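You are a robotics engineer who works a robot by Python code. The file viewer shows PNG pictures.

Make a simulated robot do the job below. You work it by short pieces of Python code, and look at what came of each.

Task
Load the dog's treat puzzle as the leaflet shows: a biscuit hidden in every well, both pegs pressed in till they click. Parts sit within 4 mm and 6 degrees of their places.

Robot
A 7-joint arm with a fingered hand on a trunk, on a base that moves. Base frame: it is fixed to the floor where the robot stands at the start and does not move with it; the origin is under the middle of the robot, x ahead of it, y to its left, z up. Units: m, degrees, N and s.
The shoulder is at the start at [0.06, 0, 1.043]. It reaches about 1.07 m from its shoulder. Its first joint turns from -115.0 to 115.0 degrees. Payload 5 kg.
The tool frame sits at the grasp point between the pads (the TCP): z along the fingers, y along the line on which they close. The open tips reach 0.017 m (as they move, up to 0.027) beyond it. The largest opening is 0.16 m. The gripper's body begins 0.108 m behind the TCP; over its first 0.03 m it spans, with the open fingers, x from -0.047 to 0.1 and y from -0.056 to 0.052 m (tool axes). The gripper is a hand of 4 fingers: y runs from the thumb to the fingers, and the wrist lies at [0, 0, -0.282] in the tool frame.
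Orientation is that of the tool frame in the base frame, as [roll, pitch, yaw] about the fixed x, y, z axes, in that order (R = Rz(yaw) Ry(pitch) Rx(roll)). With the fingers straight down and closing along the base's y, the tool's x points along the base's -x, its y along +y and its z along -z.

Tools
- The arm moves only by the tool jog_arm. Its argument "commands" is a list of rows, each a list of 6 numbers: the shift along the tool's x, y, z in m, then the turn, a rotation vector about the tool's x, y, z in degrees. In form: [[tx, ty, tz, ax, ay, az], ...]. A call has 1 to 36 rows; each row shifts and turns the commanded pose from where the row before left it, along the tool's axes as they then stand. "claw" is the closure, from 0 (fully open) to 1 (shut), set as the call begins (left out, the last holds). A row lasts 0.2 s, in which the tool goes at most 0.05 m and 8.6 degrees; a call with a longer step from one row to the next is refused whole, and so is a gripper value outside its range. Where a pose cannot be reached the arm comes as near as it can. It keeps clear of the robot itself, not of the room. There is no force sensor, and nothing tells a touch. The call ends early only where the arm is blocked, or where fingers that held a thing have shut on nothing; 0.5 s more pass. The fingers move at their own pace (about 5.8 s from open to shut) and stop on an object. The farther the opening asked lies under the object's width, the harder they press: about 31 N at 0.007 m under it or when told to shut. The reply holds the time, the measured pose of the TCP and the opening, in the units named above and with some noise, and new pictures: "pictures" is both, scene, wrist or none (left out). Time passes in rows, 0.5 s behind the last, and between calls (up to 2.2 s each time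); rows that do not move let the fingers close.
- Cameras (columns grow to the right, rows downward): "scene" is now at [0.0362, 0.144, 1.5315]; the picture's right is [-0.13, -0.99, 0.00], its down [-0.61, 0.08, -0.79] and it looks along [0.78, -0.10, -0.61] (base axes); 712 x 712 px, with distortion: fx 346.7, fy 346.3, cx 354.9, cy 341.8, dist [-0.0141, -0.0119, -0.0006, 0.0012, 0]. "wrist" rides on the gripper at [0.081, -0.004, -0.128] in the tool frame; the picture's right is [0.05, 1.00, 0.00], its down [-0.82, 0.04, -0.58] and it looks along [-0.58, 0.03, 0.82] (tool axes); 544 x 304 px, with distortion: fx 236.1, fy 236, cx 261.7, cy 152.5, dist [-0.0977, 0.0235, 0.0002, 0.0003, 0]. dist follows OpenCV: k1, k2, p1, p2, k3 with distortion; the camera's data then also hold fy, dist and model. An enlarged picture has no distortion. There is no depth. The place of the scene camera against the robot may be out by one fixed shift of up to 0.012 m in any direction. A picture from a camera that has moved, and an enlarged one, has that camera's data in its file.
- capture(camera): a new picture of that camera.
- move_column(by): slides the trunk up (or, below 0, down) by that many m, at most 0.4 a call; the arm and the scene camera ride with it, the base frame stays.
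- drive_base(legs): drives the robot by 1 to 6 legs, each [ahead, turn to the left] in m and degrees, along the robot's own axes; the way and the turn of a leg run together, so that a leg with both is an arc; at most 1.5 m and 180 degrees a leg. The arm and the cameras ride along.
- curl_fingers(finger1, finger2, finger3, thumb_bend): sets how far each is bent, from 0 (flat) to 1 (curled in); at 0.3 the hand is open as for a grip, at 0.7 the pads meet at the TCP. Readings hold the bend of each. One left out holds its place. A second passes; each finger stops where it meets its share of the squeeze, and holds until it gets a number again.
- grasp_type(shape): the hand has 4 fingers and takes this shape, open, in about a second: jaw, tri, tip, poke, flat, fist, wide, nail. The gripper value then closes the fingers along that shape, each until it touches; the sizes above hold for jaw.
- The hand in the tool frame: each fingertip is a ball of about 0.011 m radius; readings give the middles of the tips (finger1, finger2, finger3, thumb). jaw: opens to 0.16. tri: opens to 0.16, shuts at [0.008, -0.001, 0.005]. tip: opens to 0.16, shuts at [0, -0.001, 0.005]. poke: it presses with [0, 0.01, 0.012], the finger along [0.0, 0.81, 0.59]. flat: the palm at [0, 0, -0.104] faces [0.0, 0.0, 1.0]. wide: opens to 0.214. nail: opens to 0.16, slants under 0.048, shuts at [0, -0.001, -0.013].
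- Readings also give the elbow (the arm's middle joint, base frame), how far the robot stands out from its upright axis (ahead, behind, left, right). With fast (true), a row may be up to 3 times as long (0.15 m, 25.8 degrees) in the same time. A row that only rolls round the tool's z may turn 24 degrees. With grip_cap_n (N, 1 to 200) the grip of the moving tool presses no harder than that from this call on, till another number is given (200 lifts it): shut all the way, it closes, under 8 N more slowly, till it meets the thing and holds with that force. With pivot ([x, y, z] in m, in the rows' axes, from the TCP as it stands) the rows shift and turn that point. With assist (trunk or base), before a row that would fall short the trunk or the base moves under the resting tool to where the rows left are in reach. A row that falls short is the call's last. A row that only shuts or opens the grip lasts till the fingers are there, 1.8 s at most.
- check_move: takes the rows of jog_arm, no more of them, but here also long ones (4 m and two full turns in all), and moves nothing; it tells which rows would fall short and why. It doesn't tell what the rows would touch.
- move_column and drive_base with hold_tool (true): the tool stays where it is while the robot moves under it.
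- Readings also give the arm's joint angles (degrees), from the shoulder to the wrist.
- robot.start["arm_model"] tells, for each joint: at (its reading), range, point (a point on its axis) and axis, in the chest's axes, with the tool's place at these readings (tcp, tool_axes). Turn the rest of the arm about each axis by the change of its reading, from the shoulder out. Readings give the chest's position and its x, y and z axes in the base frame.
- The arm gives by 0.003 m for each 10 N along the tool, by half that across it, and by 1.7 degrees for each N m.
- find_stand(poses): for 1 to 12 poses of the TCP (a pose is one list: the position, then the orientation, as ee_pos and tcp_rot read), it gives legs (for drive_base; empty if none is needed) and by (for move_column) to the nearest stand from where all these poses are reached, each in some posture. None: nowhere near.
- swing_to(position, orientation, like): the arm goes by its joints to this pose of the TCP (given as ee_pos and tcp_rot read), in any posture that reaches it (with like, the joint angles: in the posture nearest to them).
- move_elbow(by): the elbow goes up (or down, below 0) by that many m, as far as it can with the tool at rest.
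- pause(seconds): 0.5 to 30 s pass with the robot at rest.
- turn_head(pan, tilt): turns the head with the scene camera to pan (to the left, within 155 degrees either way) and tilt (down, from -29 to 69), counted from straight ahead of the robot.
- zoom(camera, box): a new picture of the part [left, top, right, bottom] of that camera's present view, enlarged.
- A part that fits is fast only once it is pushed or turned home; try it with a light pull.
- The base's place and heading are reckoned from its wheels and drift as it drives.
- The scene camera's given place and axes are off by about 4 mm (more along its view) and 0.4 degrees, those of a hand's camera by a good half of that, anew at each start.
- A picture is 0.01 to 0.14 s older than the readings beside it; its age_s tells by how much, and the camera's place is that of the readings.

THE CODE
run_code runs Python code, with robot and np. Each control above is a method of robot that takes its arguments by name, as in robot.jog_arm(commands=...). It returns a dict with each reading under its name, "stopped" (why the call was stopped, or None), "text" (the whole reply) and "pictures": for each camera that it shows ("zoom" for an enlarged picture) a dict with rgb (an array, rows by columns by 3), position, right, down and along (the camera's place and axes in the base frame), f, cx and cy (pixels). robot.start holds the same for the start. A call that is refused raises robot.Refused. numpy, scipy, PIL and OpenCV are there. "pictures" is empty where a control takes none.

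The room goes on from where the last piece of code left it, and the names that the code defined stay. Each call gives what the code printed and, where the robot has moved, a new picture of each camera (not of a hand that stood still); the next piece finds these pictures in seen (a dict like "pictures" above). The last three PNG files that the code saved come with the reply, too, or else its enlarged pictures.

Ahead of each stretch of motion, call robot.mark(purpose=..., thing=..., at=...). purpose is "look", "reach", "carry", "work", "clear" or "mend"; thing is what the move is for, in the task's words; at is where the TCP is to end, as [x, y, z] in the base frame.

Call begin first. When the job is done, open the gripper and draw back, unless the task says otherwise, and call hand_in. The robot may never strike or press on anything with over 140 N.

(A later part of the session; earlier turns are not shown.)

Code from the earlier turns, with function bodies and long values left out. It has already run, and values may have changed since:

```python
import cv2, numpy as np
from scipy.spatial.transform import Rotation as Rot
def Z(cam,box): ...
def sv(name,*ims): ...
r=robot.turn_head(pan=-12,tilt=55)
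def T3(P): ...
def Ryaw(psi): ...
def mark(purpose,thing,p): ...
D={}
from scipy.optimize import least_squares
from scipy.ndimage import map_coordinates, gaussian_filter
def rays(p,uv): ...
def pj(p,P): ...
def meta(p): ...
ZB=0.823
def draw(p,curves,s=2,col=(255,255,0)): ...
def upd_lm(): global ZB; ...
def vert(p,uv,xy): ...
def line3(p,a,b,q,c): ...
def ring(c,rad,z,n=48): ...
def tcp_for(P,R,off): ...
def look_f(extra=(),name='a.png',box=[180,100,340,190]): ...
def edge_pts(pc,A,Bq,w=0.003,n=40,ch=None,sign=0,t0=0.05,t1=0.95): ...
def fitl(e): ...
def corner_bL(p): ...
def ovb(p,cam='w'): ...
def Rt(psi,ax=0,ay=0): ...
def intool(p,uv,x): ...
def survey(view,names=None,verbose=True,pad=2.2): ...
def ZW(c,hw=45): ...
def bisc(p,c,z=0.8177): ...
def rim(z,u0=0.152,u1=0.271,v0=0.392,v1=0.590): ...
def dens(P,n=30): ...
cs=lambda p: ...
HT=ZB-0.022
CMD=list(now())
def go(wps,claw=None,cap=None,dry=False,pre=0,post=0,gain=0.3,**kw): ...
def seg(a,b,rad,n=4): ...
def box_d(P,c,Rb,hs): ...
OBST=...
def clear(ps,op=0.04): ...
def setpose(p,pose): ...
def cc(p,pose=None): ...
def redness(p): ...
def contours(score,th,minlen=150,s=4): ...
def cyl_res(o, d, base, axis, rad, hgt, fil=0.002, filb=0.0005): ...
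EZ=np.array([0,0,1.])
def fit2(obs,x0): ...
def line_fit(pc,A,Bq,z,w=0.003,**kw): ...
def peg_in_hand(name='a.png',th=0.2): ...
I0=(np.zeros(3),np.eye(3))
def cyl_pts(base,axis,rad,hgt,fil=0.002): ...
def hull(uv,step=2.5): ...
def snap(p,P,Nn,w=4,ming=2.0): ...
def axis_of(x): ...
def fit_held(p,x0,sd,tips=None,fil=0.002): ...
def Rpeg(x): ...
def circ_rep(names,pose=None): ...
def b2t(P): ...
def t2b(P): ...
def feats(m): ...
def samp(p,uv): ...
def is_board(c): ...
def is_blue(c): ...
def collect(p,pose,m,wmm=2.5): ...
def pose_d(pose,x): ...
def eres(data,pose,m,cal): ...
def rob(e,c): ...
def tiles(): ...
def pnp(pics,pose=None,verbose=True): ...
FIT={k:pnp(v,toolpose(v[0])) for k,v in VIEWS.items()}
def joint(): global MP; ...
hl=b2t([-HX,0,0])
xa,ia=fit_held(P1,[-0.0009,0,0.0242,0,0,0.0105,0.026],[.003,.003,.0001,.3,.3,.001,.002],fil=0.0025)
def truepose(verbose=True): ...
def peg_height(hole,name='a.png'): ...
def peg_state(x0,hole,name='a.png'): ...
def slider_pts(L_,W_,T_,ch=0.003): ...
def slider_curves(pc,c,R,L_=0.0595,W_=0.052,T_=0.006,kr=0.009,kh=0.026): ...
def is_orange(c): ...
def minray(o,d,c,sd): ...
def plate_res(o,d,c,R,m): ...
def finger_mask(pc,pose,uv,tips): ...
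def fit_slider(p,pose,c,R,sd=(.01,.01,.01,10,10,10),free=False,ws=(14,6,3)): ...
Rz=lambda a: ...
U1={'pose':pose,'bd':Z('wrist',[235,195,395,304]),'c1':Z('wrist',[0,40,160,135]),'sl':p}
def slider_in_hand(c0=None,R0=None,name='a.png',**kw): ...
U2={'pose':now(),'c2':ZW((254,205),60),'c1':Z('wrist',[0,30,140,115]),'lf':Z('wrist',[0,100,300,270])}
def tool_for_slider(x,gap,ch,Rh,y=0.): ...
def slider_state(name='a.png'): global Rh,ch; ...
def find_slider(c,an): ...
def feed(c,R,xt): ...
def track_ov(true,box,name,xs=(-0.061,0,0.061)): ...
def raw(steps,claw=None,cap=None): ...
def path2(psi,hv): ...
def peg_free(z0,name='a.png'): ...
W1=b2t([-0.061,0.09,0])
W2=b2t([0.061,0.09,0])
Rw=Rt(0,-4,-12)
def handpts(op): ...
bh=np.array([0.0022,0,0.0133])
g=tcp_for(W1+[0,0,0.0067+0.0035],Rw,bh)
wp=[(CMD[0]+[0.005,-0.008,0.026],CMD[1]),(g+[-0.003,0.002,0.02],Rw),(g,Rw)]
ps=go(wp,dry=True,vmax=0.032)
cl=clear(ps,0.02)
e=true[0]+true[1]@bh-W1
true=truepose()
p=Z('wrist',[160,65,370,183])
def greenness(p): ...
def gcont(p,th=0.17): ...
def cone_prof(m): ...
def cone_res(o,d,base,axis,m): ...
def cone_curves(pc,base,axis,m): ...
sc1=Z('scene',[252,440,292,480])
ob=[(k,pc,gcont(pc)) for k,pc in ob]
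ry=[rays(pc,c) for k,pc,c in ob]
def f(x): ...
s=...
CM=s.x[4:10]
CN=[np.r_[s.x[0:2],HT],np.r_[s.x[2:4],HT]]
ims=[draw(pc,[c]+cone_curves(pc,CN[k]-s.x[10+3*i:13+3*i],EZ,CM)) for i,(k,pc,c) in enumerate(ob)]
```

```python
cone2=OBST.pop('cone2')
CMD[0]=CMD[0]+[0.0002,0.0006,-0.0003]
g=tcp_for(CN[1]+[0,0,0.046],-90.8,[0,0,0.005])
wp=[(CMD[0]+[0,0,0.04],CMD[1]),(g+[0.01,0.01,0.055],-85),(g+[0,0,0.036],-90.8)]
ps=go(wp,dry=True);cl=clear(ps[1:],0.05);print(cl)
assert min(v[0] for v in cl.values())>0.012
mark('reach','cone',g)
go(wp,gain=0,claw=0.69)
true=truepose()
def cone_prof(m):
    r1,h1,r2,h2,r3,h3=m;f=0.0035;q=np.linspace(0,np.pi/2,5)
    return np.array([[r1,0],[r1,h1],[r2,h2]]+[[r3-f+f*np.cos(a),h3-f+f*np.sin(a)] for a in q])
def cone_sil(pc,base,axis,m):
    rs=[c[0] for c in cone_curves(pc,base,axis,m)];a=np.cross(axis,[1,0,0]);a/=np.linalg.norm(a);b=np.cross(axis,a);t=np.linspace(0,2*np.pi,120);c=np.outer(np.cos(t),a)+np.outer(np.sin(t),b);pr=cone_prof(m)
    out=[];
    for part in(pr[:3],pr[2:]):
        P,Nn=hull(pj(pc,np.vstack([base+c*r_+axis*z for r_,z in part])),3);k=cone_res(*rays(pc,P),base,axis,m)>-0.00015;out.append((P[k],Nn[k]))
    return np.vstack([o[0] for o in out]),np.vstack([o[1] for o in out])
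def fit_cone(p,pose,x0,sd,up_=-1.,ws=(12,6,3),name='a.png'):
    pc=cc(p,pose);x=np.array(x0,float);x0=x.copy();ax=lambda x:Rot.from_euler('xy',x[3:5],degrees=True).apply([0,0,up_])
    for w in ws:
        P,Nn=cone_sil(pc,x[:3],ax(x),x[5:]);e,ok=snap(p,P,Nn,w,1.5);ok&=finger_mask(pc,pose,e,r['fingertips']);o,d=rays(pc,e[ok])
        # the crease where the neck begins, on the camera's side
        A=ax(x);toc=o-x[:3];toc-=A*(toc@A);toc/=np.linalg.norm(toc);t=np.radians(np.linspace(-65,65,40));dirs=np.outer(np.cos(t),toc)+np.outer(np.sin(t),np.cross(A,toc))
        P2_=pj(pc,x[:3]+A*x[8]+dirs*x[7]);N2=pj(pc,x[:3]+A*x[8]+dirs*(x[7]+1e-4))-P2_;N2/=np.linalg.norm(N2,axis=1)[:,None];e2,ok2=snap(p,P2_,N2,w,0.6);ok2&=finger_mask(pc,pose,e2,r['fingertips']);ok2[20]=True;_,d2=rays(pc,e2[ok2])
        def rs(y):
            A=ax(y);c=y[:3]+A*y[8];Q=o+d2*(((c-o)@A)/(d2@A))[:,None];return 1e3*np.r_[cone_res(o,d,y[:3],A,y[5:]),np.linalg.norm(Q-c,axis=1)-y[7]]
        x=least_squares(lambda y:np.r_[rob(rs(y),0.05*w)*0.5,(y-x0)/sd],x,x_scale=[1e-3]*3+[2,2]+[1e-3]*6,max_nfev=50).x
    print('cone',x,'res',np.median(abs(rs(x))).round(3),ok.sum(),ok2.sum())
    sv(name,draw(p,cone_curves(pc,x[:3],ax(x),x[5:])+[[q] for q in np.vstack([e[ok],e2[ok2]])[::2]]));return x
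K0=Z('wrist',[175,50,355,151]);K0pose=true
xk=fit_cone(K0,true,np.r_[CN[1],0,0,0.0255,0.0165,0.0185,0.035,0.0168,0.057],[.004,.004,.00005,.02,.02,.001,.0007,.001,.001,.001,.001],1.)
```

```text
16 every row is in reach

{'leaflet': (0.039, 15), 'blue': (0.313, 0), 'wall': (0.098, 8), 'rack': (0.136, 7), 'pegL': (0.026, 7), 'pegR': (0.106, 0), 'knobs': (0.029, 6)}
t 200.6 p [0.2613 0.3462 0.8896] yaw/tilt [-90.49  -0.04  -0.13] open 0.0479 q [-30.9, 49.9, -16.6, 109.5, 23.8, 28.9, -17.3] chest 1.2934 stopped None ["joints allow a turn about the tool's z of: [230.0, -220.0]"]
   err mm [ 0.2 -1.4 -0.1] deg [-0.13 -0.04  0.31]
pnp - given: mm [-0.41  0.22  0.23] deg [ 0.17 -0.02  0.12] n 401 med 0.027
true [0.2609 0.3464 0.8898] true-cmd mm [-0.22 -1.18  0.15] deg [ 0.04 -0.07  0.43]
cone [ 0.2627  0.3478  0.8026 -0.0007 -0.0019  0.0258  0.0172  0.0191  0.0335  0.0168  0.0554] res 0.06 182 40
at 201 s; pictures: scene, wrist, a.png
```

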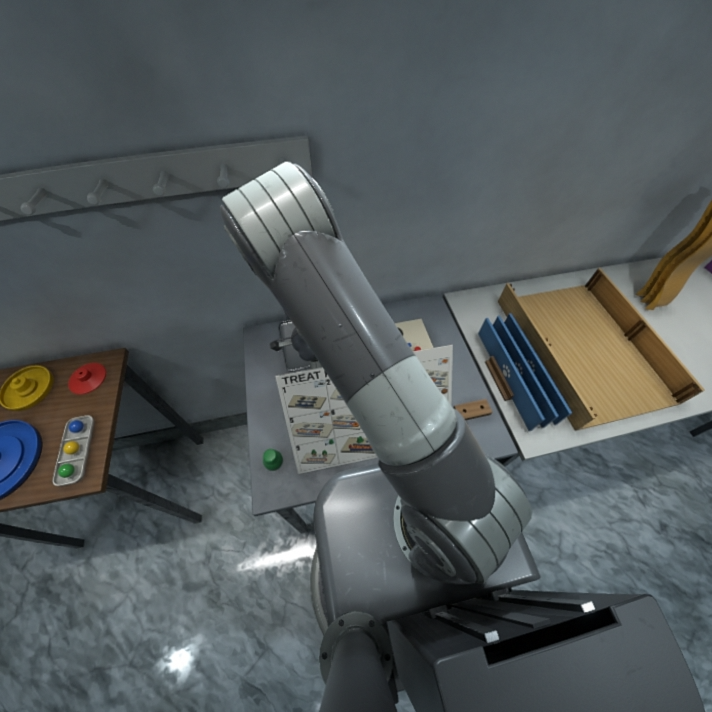

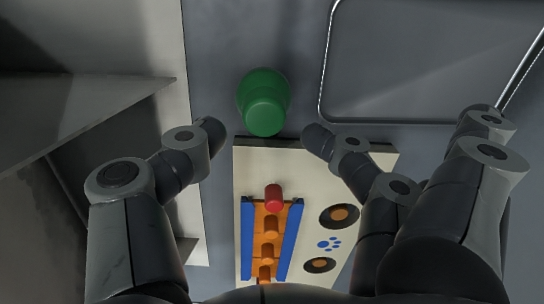

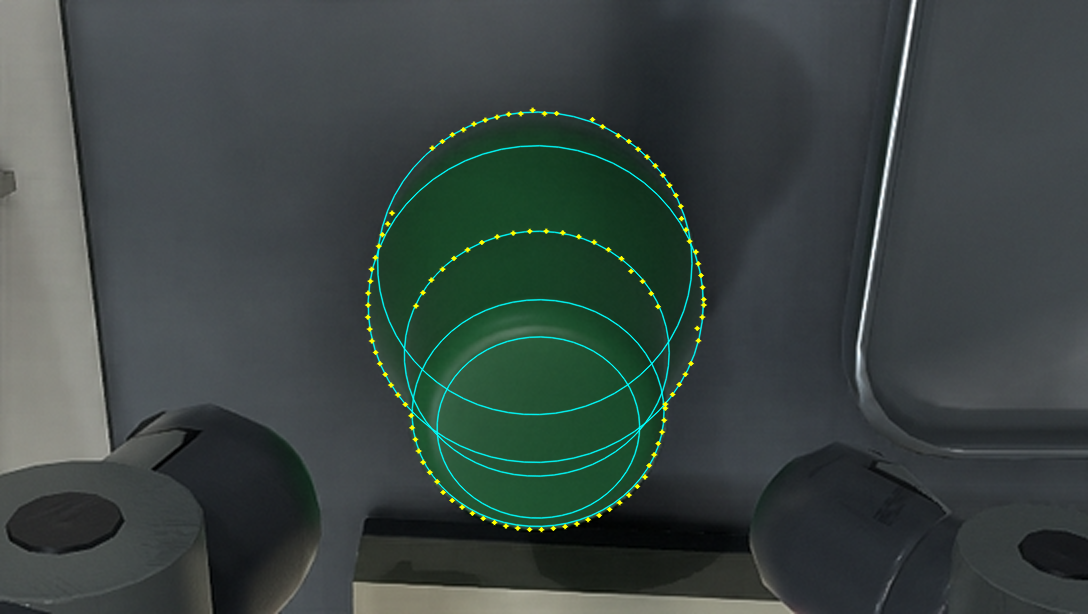

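```python
def peg_check(hole,true,name='c.png'):
    w=robot.capture(camera='wrist')['pictures']['wrist'];p=ZW(pj(cc(w,true),hole+[0,0,0.013])[0],45);a=true[1].T@EZ
    e0=least_squares(lambda y:axis_of(np.r_[0,0,0,y])-a,[0.1,0.1]).x
    x,im=fit_held(p,np.r_[true[1].T@(hole-true[0]),e0,xa[5:]],[.0002,.0002,.003,2,2,.00002,.00005],None,fil=0.0025);sv(name,im)
    print('peg - hole mm',((true[0]+true[1]@x[:3]-hole)*1e3).round(2),'lean',np.degrees((true[1]@axis_of(x))[:2]).round(1))
peg_check(hl,true)
g=tcp_for(xk[:3]+[0,0,0.044],-90.8,[0,0,0.005])-0.6*(true[0]-CMD[0])
mark('reach','cone',g)
go([(g,-90.8)],gain=0,vend=(0.008,0.01))
true=truepose()
K1=Z('wrist',[175,65,355,175])
xk=fit_cone(K1,true,xk,[.004,.004,.00005,.02,.02,.0002,.0003,.0003,.0003,.0003,.0005],1.,ws=(6,4,3));CM=xk[5:]
kb=true[1].T@(xk[:3]-true[0]);print(kb)
```

```text
[-0.1089  0.0182  0.0651 -0.0263 -0.584   0.0105  0.026 ] res 0.05 n 199
peg - hole mm [0.06 0.06 0.14] lean [-0.6 -0.1]
t 202.0 p [0.2626 0.3478 0.8522] yaw/tilt [-90.39  -0.12  -0.05] open 0.0479 q [-28.7, 54.6, -14.1, 107.4, 25.8, 25.3, -17.6] chest 1.2934 stopped None ["joints allow a turn about the tool's z of: [230.0, -220.0]"]
   err mm [-0.2 -0.7  0.6] deg [-0.05 -0.12  0.41]
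pnp - given: mm [-0.54 -0.04  0.16] deg [0.07 0.11 0.1 ] n 234 med 0.028
true [0.2621 0.3477 0.8523] true-cmd mm [-0.73 -0.77  0.79] deg [ 0.02 -0.01  0.52]
cone [ 0.2626  0.3478  0.8026 -0.0045 -0.0038  0.0258  0.0172  0.0191  0.0333  0.017   0.055 ] res 0.057 197 40
[-0.0005  0.0001  0.0497]
at 202 s; pictures: scene, wrist, c.png, a.png
```

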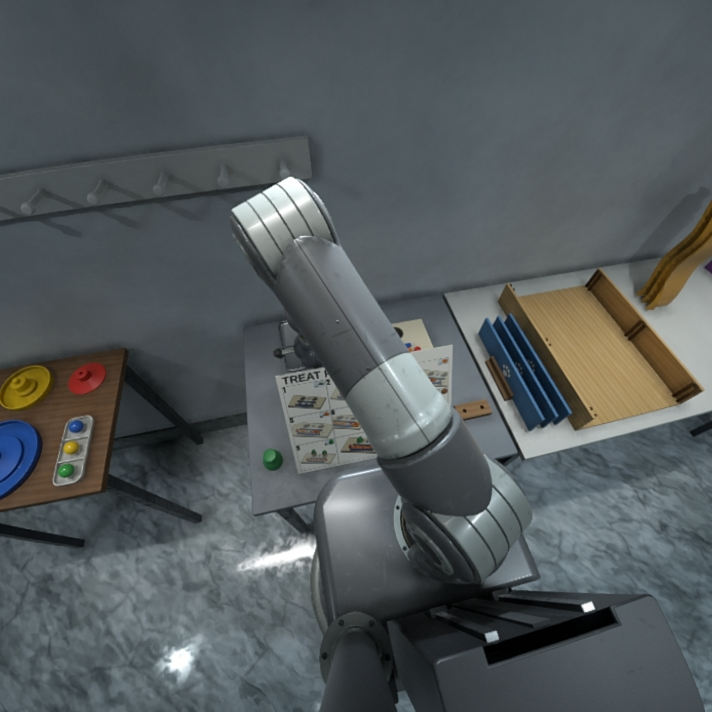

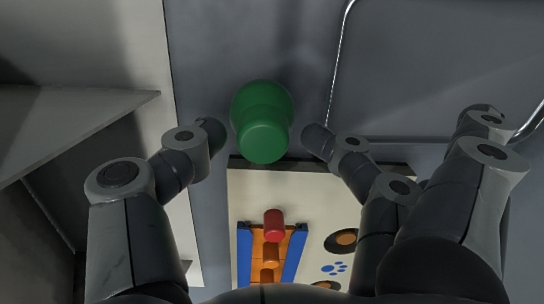

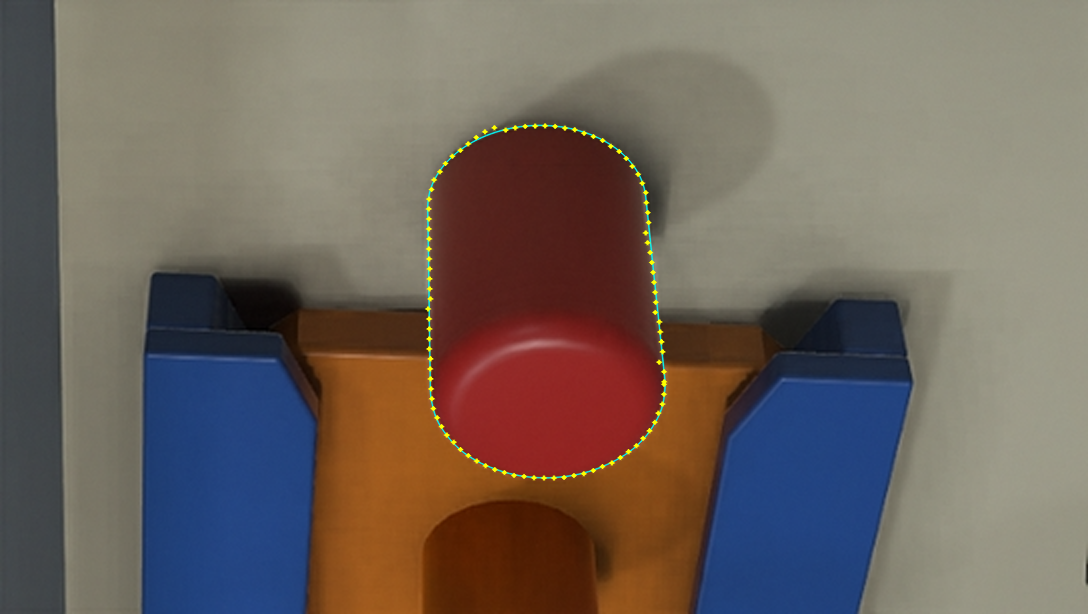

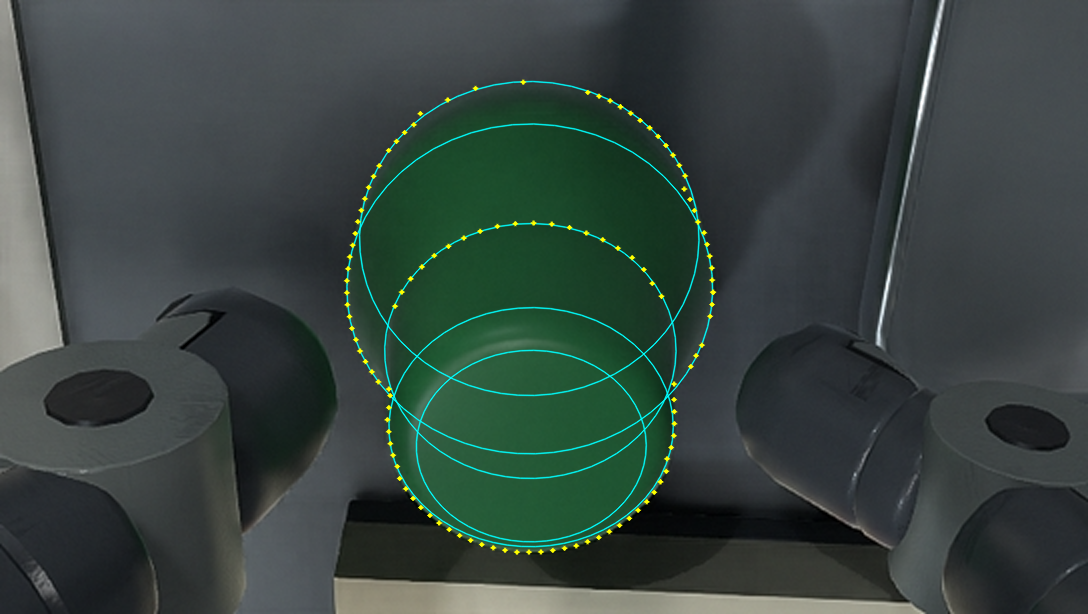

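```python
mark('carry','cone',W2+[0,0,0.035])
go([(CMD[0]+[0,0,0.03],CMD[1]),(CMD[0]+[0.005,0.03,0.055],CMD[1])],claw=1,cap=12,pre=1,v0=(0.01,0.005),gain=0);print(r['fingertips'])
def cone_held(x0,name='a.png',ws=(10,5,3)):
    return fit_cone(Z('wrist',[175,65,355,175]),I0,np.r_[x0[:2],KZ,x0[3:5],CM],[.004,.004,.0005,5,5]+[1e-5]*6,-1.,ws=ws,name=name)
KZ=kb[2];xc=cone_held(np.r_[kb,0,0])
assert r['opening']>0.026
Rc=Ryaw(-90.8)@Rpeg(xc).T;g=tcp_for(W2+[0,0,0.009],Rc,xc[:3])
wp=[([0.31,0.452,0.905],Rc),(g+[-0.003,0,0.022],Rc),(g,Rc)]
ps=go(wp,dry=True);cl=clear(ps,0.035);print(cl)
assert min(v[0] for v in cl.values())>0.012
go(wp,gain=0,vend=(0.006,0.006))
def cone_state(W,name='b.png'):
    global xc
    true=truepose();xc=cone_held(xc,name,(6,4,3));e=true[0]+true[1]@xc[:3]-W;ax=true[1]@axis_of(xc);print('CONE base-well mm',(e*1e3).round(2),'lean',np.degrees(ax[:2]).round(1));return true,e,ax
true,e,ax=cone_state(W2)
```

```text
t 204.5 p [0.2685 0.3786 0.9089] yaw/tilt [-90.78  -0.04  -0.02] open 0.0316 q [-30.0, 50.0, -18.2, 104.7, 20.0, 34.6, -17.4] chest 1.2933 stopped None ["joints allow a turn about the tool's z of: [240.0, -210.0]"]
   err mm [0.7 0.  2.3] deg [-0.02 -0.04  0.02]
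[[0.0301, 0.0994, 0.003], [0.0005, 0.0247, 0.0058], [-0.03, 0.0984, 0.0024], [-0.0006, -0.0287, 0.0041]]
cone [-0.001   0.0001  0.0494 -0.3819 -0.1889  0.0258  0.0172  0.0191  0.0333  0.017   0.055 ] res 0.045 155 40
12 every row is in reach

{'leaflet': (0.071, 0), 'blue': (0.232, 12), 'wall': (0.031, 5), 'rack': (0.063, 5), 'pegL': (0.055, 5), 'pegR': (0.053, 12), 'knobs': (0.042, 12)}
t 207.5 p [0.5366 0.4527 0.8817] yaw/tilt [-90.84   0.45  -0.39] open 0.0316 q [0.4, 59.8, -17.1, 86.7, 13.7, 43.8, -41.9] chest 1.293 stopped None ["joints allow a turn about the tool's z of: [260.0, -170.0]"]
   err mm [-1.   1.  -1.4] deg [-0.01  0.26 -0.04]
pnp - given: mm [ 1.12 -0.48  0.1 ] deg [ 0.01 -0.07  0.11] n 203 med 0.029
true [0.5377 0.4522 0.8817] true-cmd mm [ 0.15  0.48 -1.26] deg [-0.    0.19  0.07]
cone [-0.0009  0.0001  0.0494 -0.352  -0.0326  0.0258  0.0172  0.0191  0.0333  0.017   0.055 ] res 0.06 165 40
CONE base-well mm [-0.1   0.46  7.71] lean [0.3 0. ]
at 208 s; pictures: scene, wrist, a.png, b.png
```

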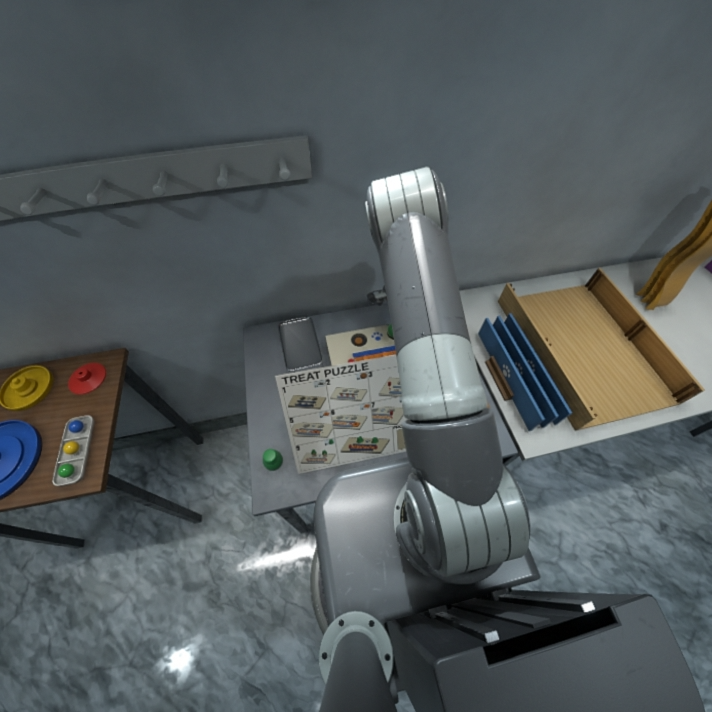

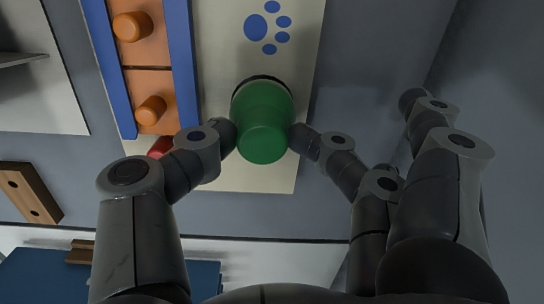

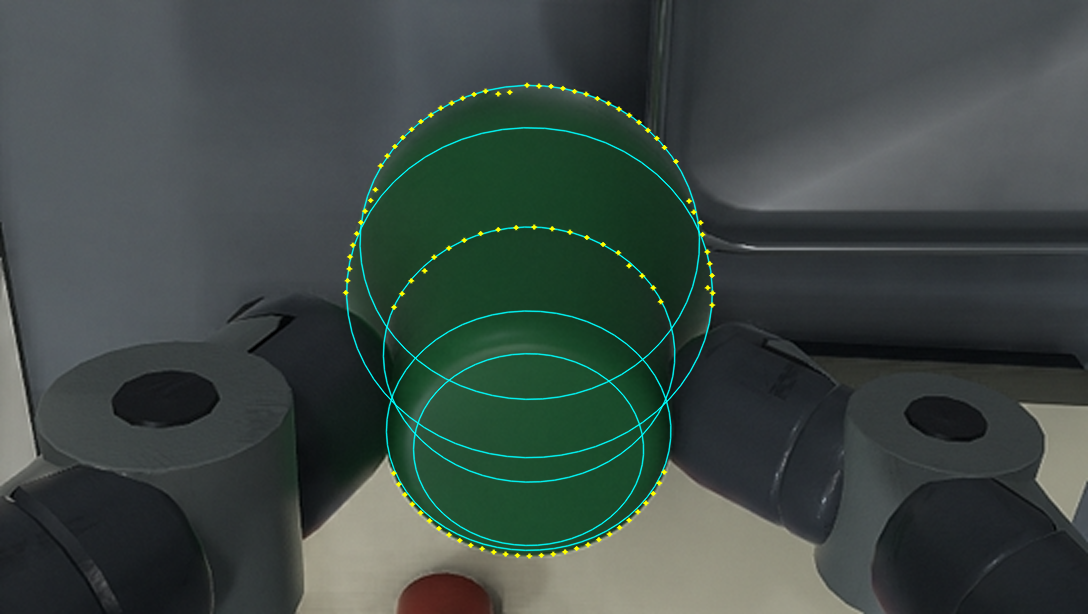

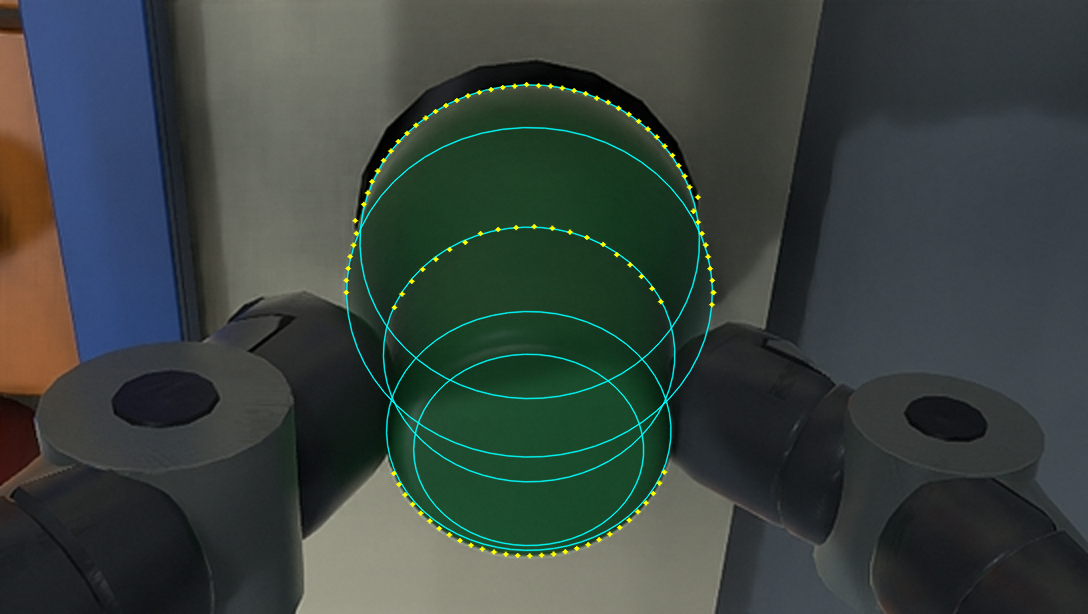

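```python
go([(CMD[0]+[0,-0.0004,-0.012],CMD[1])],vmax=0.003,gain=0)
true,e,ax=cone_state(W2)
```

```text
t 208.8 p [0.5356 0.4513 0.8701] yaw/tilt [-90.91   0.42  -0.54] open 0.0316 q [0.5, 61.0, -16.7, 86.3, 14.2, 42.8, -41.6] chest 1.293 stopped None ["joints allow a turn about the tool's z of: [260.0, -170.0]"]
   err mm [-2.  -0.  -0.9] deg [-0.16  0.23 -0.11]
pnp - given: mm [0.57 0.76 0.03] deg [ 0.17 -0.06  0.18] n 170 med 0.023
true [0.5361 0.452  0.8701] true-cmd mm [-1.39  0.74 -0.89] deg [0.01 0.17 0.07]
cone [-0.0029  0.      0.0492 -0.2208 -2.8742  0.0258  0.0172  0.0191  0.0333  0.017   0.055 ] res 0.08 156 40
CONE base-well mm [ 0.44  0.22 -3.77] lean [-2.5  0.2]
at 209 s; pictures: scene, wrist, b.png
```

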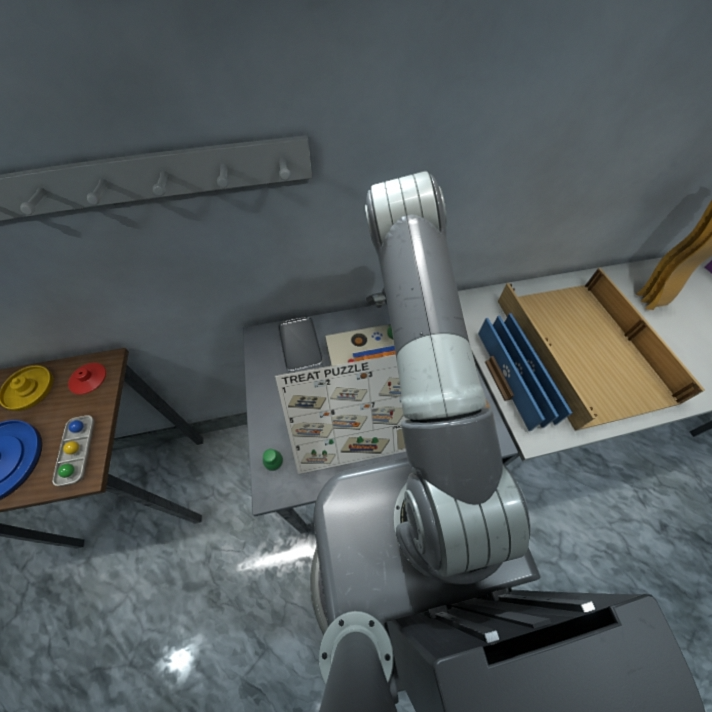

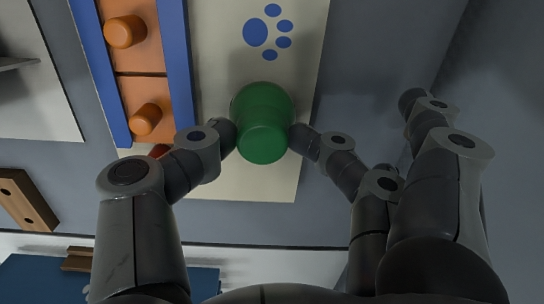

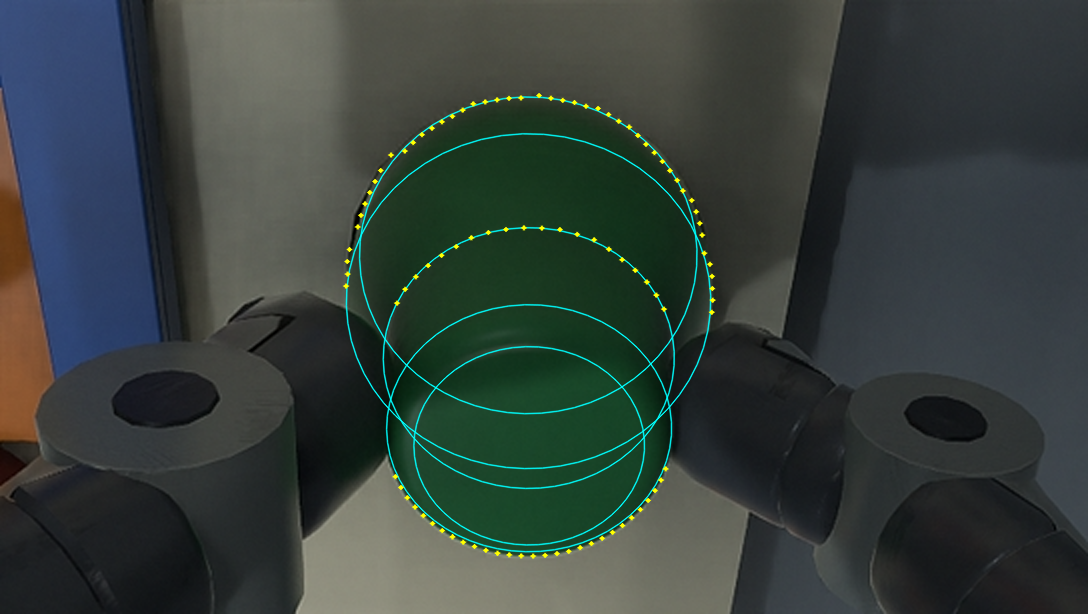

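```python
go([(CMD[0]+[0.0010,-0.0002,-0.0108],CMD[1])],vmax=0.004,gain=0)
true=truepose()
print(r['fingertips'])
p=Z('wrist',[175,65,355,175])
pc=cc(p,true)
t=np.linspace(0,2*np.pi,80)
sv('b.png',draw(p,cone_curves(pc,W2+[0,0,-0.015],np.array([0,0,1.]),CM)+[pj(pc,W2+np.c_[0.0266*np.cos(t),0.0266*np.sin(t),0*t])]))
from PIL import Image
Image.fromarray(np.clip(p['rgb'].astype(float)*2.0,0,255).astype('uint8')).save('c.png')
```

```text
t 209.9 p [0.5379 0.4519 0.8608] yaw/tilt [-90.87   0.36  -0.25] open 0.0312 q [1.0, 62.1, -16.2, 85.7, 14.6, 41.9, -41.6] chest 1.2931 stopped None ["joints allow a turn about the tool's z of: [250.0, -170.0]"]
   err mm [-0.6  0.8  0.6] deg [ 0.13  0.17 -0.07]
pnp - given: mm [-0.17 -0.24 -0.33] deg [ 0.04 -0.    0.13] n 154 med 0.024
true [0.5378 0.4517 0.8605] true-cmd mm [-0.75  0.55  0.24] deg [0.17 0.16 0.06]
[[0.0298, 0.095, 0.0034], [0.0005, 0.0247, 0.0058], [-0.0294, 0.0951, 0.004], [-0.0006, -0.0287, 0.0041]]
at 210 s; pictures: scene, wrist, b.png, c.png
```

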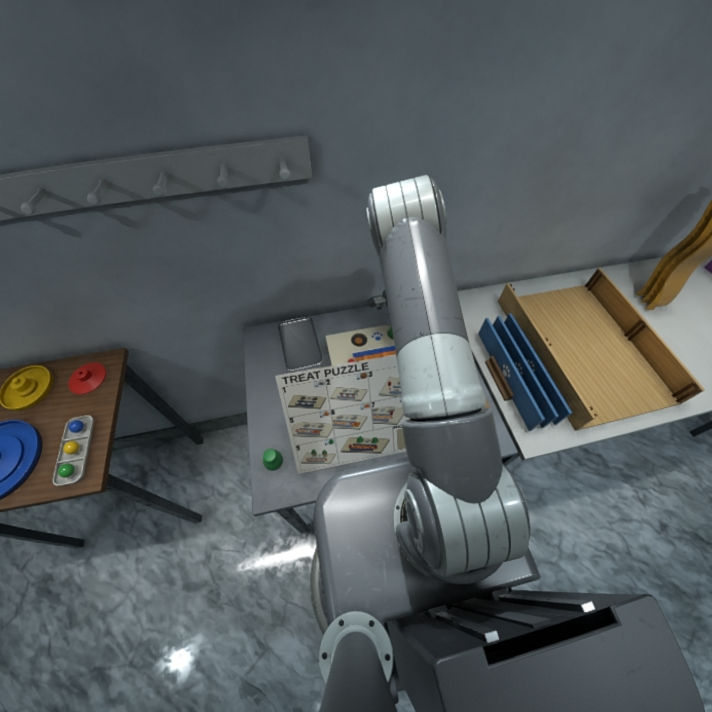

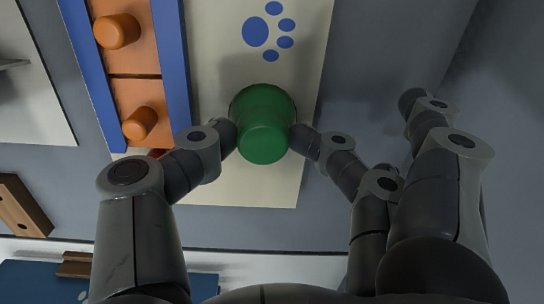

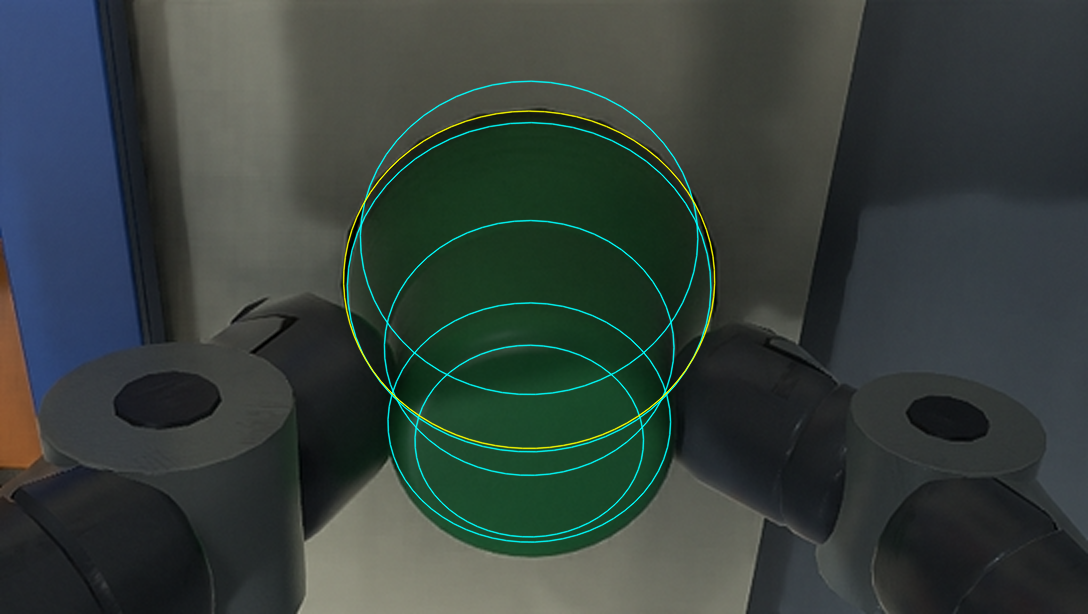

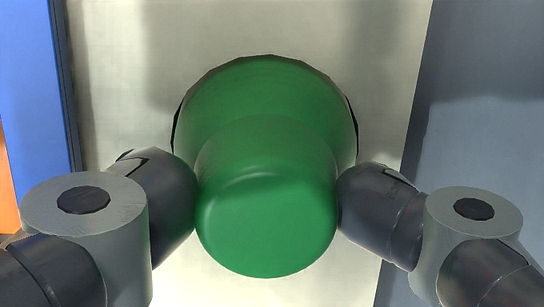

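```python
raw([[0.0002,0,-0.002]])
true=truepose()
mark('clear','cone',CMD[0]+[0,0,0.06])
raw([[0,0,0]],claw=0.69,cap=200)
true=truepose()
print(r['fingertips'])
p=Z('wrist',[175,65,355,175])
pc=cc(p,true)
sv('b.png',draw(p,cone_curves(pc,W2+[0,0,-0.015],np.array([0,0,1.]),CM)+[pj(pc,W2+np.c_[0.0266*np.cos(t),0.0266*np.sin(t),0*t])]))
Image.fromarray(np.clip(p['rgb'].astype(float)*2.0,0,255).astype('uint8')).save('c.png')
print(OBST)
```

```text
t 210.3 p [0.538  0.4522 0.8604] yaw/tilt [-90.87   0.33  -0.18] open 0.0312 q [1.0, 62.2, -16.2, 85.6, 14.7, 41.9, -41.6] chest 1.2931 stopped None ["joints allow a turn about the tool's z of: [250.0, -170.0]"]
   err mm [-0.7  1.1  2.2]
pnp - given: mm [-0.31 -0.2  -0.27] deg [ 0.03 -0.    0.13] n 154 med 0.023
true [0.5377 0.452  0.8602] true-cmd mm [-0.99  0.87  1.95] deg [0.23 0.13 0.05]
t 211.8 p [0.5372 0.452  0.857 ] yaw/tilt [-90.82   0.42  -0.45] open 0.0493 q [1.0, 62.5, -16.2, 85.5, 14.7, 41.8, -41.5] chest 1.293 stopped None ["joints allow a turn about the tool's z of: [250.0, -170.0]"]
   err mm [-1.5  0.9 -1.2]
pnp - given: mm [ 0.45 -0.17  0.4 ] deg [ 0.14 -0.07  0.08] n 153 med 0.024
true [0.5376 0.4518 0.8574] true-cmd mm [-1.08  0.69 -0.82] deg [0.07 0.16 0.05]
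[[0.0297, 0.123, -0.0129], [-0.0005, 0.0358, 0.0075], [-0.0305, 0.1243, -0.0139], [-0.0003, -0.0366, 0.003]]
{'leaflet': (array([0.3738, 0.1563, 0.9337]), array([[ 0.9995,  0.017 , -0.0272],
       [-0.032 ,  0.4939, -0.869 ],
       [-0.0013,  0.8694,  0.4941]]), array([0.211, 0.151, 0.002])), 'blue': (array([0.86 , 0.225, 0.86 ]), array([[1., 0., 0.],
       [0., 1., 0.],
       [0., 0., 1.]]), array([0.047, 0.18 , 0.06 ])), 'wall': (array([0.4 , 0.72, 1.  ]), array([[1., 0., 0.],
       [0., 1., 0.],
       [0., 0., 1.]]), array([1. , 0.1, 1. ])), 'rack': (array([0.  , 0.58, 1.33]), array([[1., 0., 0.],
       [0., 1., 0.],
       [0., 0., 1.]]), array([0.34, 0.05, 0.05])), 'pegL': (array([0.3699, 0.3639, 0.8376]), array([[1., 0., 0.],
       [0., 1., 0.],
       [0., 0., 1.]]), array([0.0105, 0.0105, 0.013 ])), 'pegR': (array([0.5822, 0.3609, 0.8376]), array([[1., 0., 0.],
       [0., 1., 0.],
       [0., 0., 1.]]), array([0.0105, 0.0105, 0.013 ])), 'knobs': (array([0.476 , 0.3624, 0.8396]), array([[ 0.9999,  0.0141,  0.    ],
       [-0.0141,  0.9999, -0.    ],
       [-0.    ,  0.    ,  1.    ]]), array([0.07 , 0.009, 0.015]))}
at 212 s; pictures: scene, wrist, b.png, c.png
```

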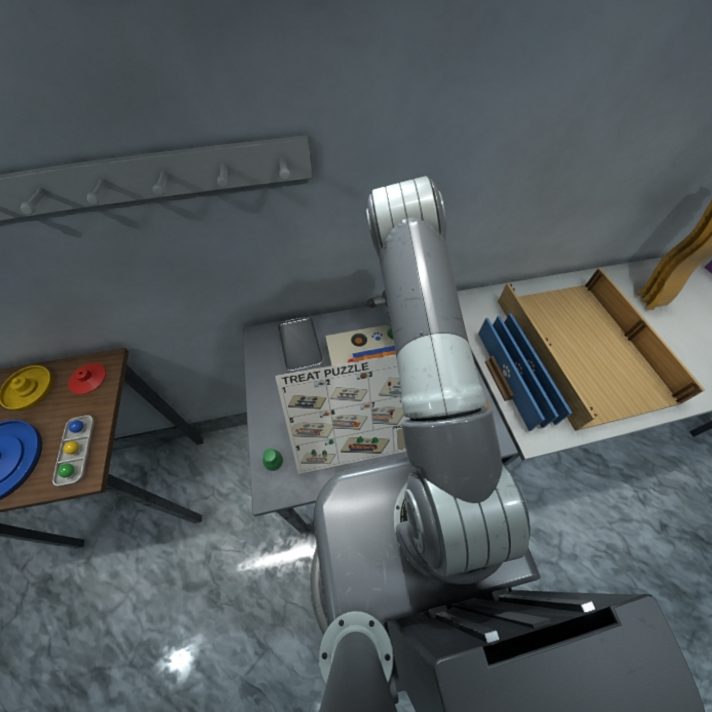

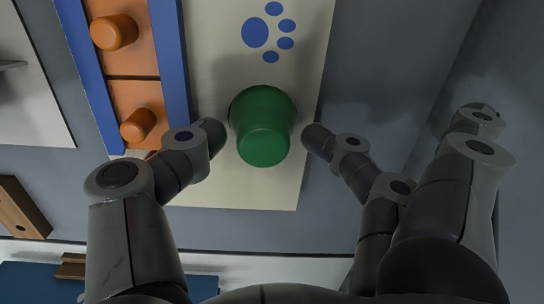

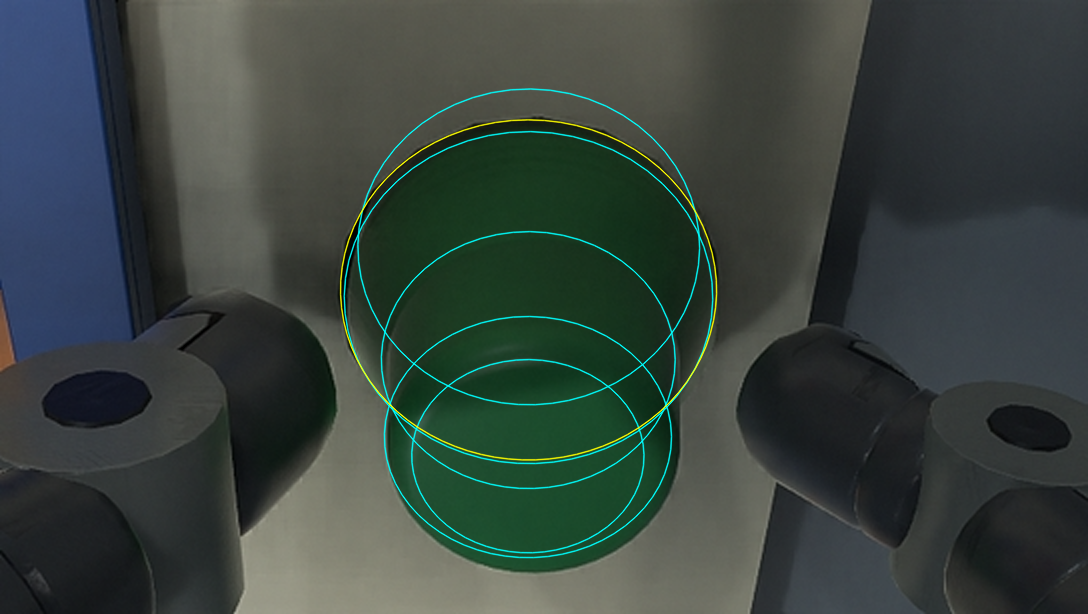

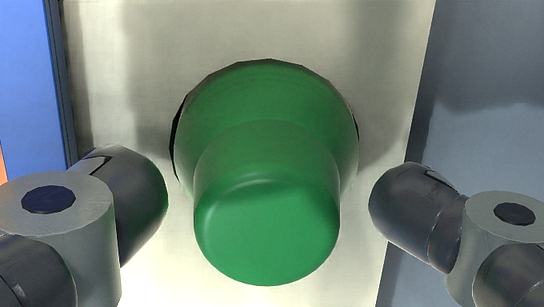

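```python
def seated_obs(p,pose,x,W,w):
    pc=cc(p,pose);A=Rot.from_euler('xy',x[3:5],degrees=True).apply([0,0,1.])
    P,Nn=cone_sil(pc,x[:3],A,CM);e,ok=snap(p,P,Nn,w,1.5);ok&=finger_mask(pc,pose,e,r['fingertips']);o,d=rays(pc,e)
    # drop points whose ray meets the board plane near the well's rim
    Q=o+d*((ZB-o[2])/d[:,2])[:,None];rr=np.linalg.norm((Q-W)[:,:2],axis=1);ok&=(rr>0.0295)
    toc=o-x[:3];toc-=A*(toc@A);toc/=np.linalg.norm(toc);t=np.radians(np.linspace(-65,65,40));dirs=np.outer(np.cos(t),toc)+np.outer(np.sin(t),np.cross(A,toc))
    P2_=pj(pc,x[:3]+A*CM[3]+dirs*CM[2]);N2=pj(pc,x[:3]+A*CM[3]+dirs*(CM[2]+1e-4))-P2_;N2/=np.linalg.norm(N2,axis=1)[:,None];e2,ok2=snap(p,P2_,N2,w,0.6);ok2&=finger_mask(pc,pose,e2,r['fingertips']);_,d2=rays(pc,e2)
    return dict(o=o,d=d[ok],d2=d2[ok2],e=np.vstack([e[ok],e2[ok2]]),pc=pc,p=p)
def seated_res(ob,y):
    A=Rot.from_euler('xy',y[3:5],degrees=True).apply([0,0,1.]);o=ob['o'];d2=ob['d2'];c=y[:3]+A*CM[3];Q=o+d2*(((c-o)@A)/(d2@A))[:,None]
    return 1e3*np.r_[cone_res(o,ob['d'],y[:3],A,CM),np.linalg.norm(Q-c,axis=1)-CM[2]]
def seated_fit(p,pose,W,name='b.png',extra=[],ws=(16,8,4)):
    x0=np.r_[W+[0,0,-0.014],0,0];x=x0.copy();sd=np.array([.0006,.0006,.005,3,3])
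    for w in ws:
        ob=seated_obs(p,pose,x,W,w)
        x=least_squares(lambda y:np.r_[rob(np.concatenate([seated_res(o_,y) for o_ in [ob]+extra]),0.05*w)*1.0,(y-x0)/sd],x,x_scale=[1e-3]*3+[2,2],max_nfev=50).x
    print('seated base-well mm',((x[:3]-W)*1e3).round(2),'tilt',x[3:].round(2),'res',np.median(abs(seated_res(ob,x))).round(3),len(ob['d']),len(ob['d2']))
    A=Rot.from_euler('xy',x[3:5],degrees=True).apply([0,0,1.])
    sv(name,draw(p,cone_curves(ob['pc'],x[:3],A,CM)+[[q] for q in ob['e'][::2]]));return x,ob
x2s,ob2a=seated_fit(p,true,W2)
```

```text
seated base-well mm [ -0.25   0.05 -13.35] tilt [-0.78  0.6 ] res 0.051 86 40
at 212 s; pictures: b.png
```

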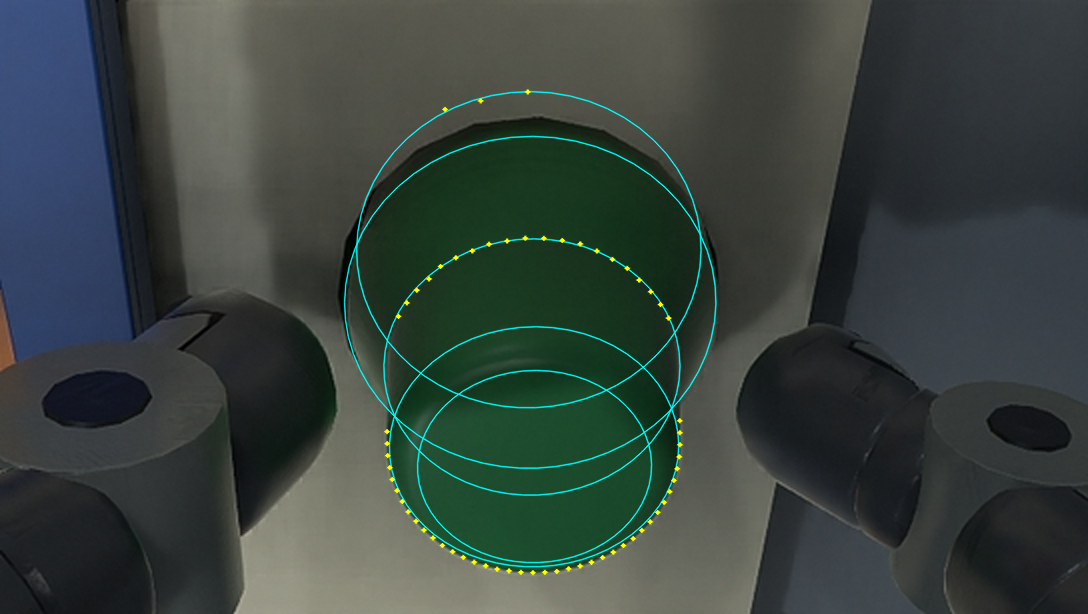

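```python
OBST['cone2']=(W2+[0,0,0.021],np.eye(3),np.array([0.018,0.018,0.021]))
for psi,ay in((-90,0),(-90,-8),(-90,8),(-80,-8),(-100,-8),(-90,-12)):
    Rg=Rt(psi,0,ay);g=tcp_for(CN[0]+[0.001,0,0.044],Rg,[0,0,0.005])
    print(psi,ay,'z axis',Rg[:,2].round(3),clear([(g+[0,0,z],Rg) for z in(0,0.02,0.036,0.05)],0.05)['leaflet'])
Rg=Rt(-90,0,-8);g=tcp_for(CN[0]+[0.001,0,0.044],Rg,[0,0,0.005]);print(g)
wps=[([CMD[0][0],CMD[0][1],0.915],CMD[1]),([0.22,0.42,0.915],Rg),([0.055,0.27,0.905],Rg),([0.065,0.16,0.895],Rg),(g+[0,0,0.038],Rg)]
ps=go(wps,dry=True,blend=0.06,vmax=0.045)
print(clear(ps,0.05))
for i,(p_,R_) in enumerate(ps): print(i,p_.round(3),clear([(p_,R_)],0.05)['leaflet'][0],clear([(p_,R_)],0.05)['cone2'][0])
print(T3(np.array(r['elbow'])) if 'elbow' in r else r.keys())
pz=Z('scene',[230,400,350,520])
```

```text
-90 0 z axis [ 0.  0. -1.] (0.02, 0)
-90 -8 z axis [ 0.139  0.    -0.99 ] (0.034, 3)
-90 8 z axis [-0.139 -0.    -0.99 ] (0.005, 1)
-80 -8 z axis [ 0.137  0.024 -0.99 ] (0.039, 0)
-100 -8 z axis [ 0.137 -0.024 -0.99 ] (0.022, 3)
-90 -12 z axis [ 0.208  0.    -0.978] (0.04, 3)
[0.0998 0.1374 0.8516]
21 every row is in reach

{'leaflet': (0.034, 21), 'blue': (0.222, 0), 'wall': (0.031, 0), 'rack': (0.07, 7), 'pegL': (0.05, 7), 'pegR': (0.037, 0), 'knobs': (0.023, 0), 'cone2': (0.004, 0)}
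0 [0.539 0.451 0.858] 0.156 0.004
1 [0.539 0.451 0.865] 0.155 0.004
2 [0.539 0.451 0.883] 0.153 0.008
3 [0.533 0.451 0.906] 0.152 0.026
4 [0.502 0.448 0.915] 0.149 0.036
5 [0.459 0.443 0.915] 0.143 0.063
6 [0.416 0.439 0.915] 0.137 0.095
7 [0.372 0.435 0.915] 0.132 0.127
8 [0.329 0.431 0.915] 0.126 0.164
9 [0.286 0.426 0.915] 0.12 0.203
10 [0.244 0.419 0.915] 0.111 0.242
11 [0.206 0.402 0.914] 0.093 0.277
12 [0.172 0.376 0.912] 0.068 0.309
13 [0.14  0.347 0.91 ] 0.055 0.341
14 [0.108 0.318 0.908] 0.054 0.373
15 [0.078 0.287 0.906] 0.056 0.405
16 [0.062 0.252 0.903] 0.055 0.425
17 [0.06  0.211 0.9  ] 0.055 0.433
18 [0.065 0.172 0.896] 0.063 0.439
19 [0.08  0.151 0.893] 0.055 0.432
20 [0.094 0.141 0.89 ] 0.04 0.421
21 [0.1   0.137 0.89 ] 0.034 0.418
[0.4195 0.2227 1.4395]
at 212 s; pictures: scene, wrist, 972_zoom.png
```

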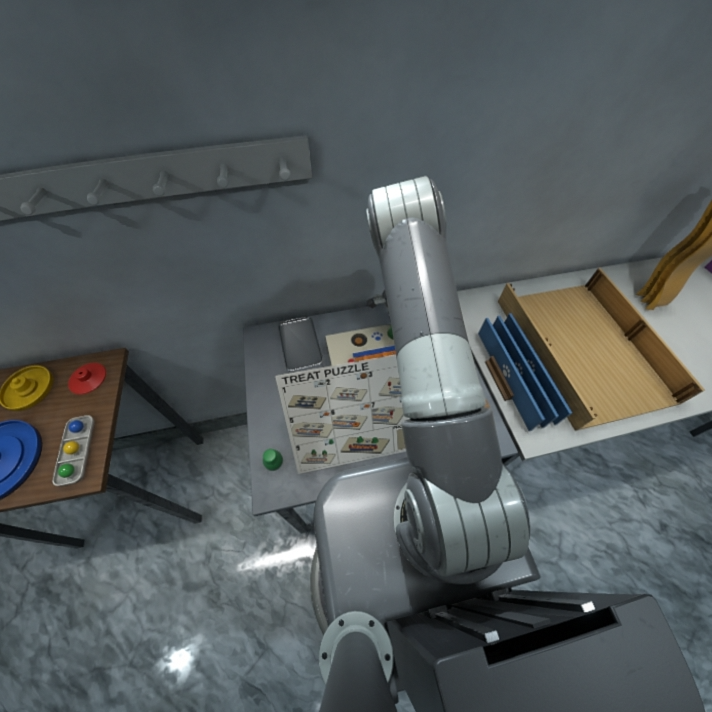

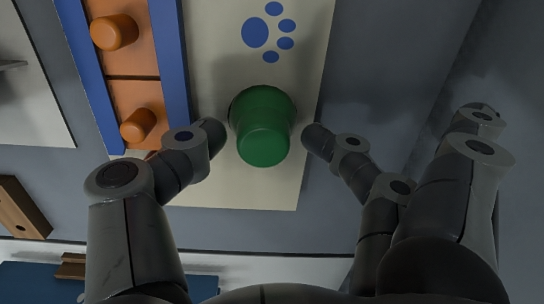

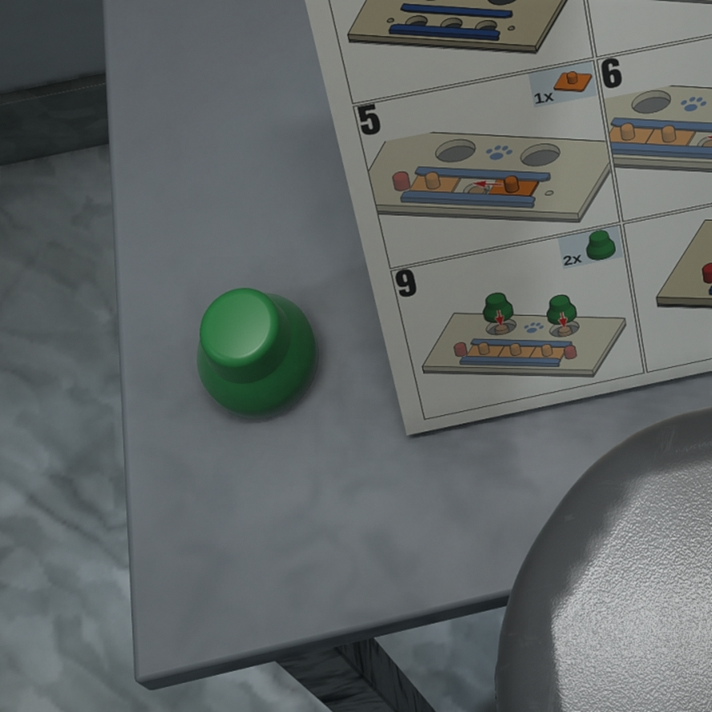

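```python
pz=Z('scene',[335,315,385,365])
pc=cs(pz)
t=np.linspace(0,2*np.pi,80);circ=lambda c,r_:c+np.c_[r_*np.cos(t),r_*np.sin(t),0*t]
q=dict(pz);q['rgb']=np.clip(pz['rgb'].astype(float)*1.8,0,255).astype('uint8')
sv('a.png',draw(q,[pj(pc,circ(W1,0.0268)),pj(pc,circ(W1-[0,0,0.0135],0.0268))]))
Image.fromarray(q['rgb']).save('b.png')
```

```text
at 212 s; pictures: a.png, b.png
```

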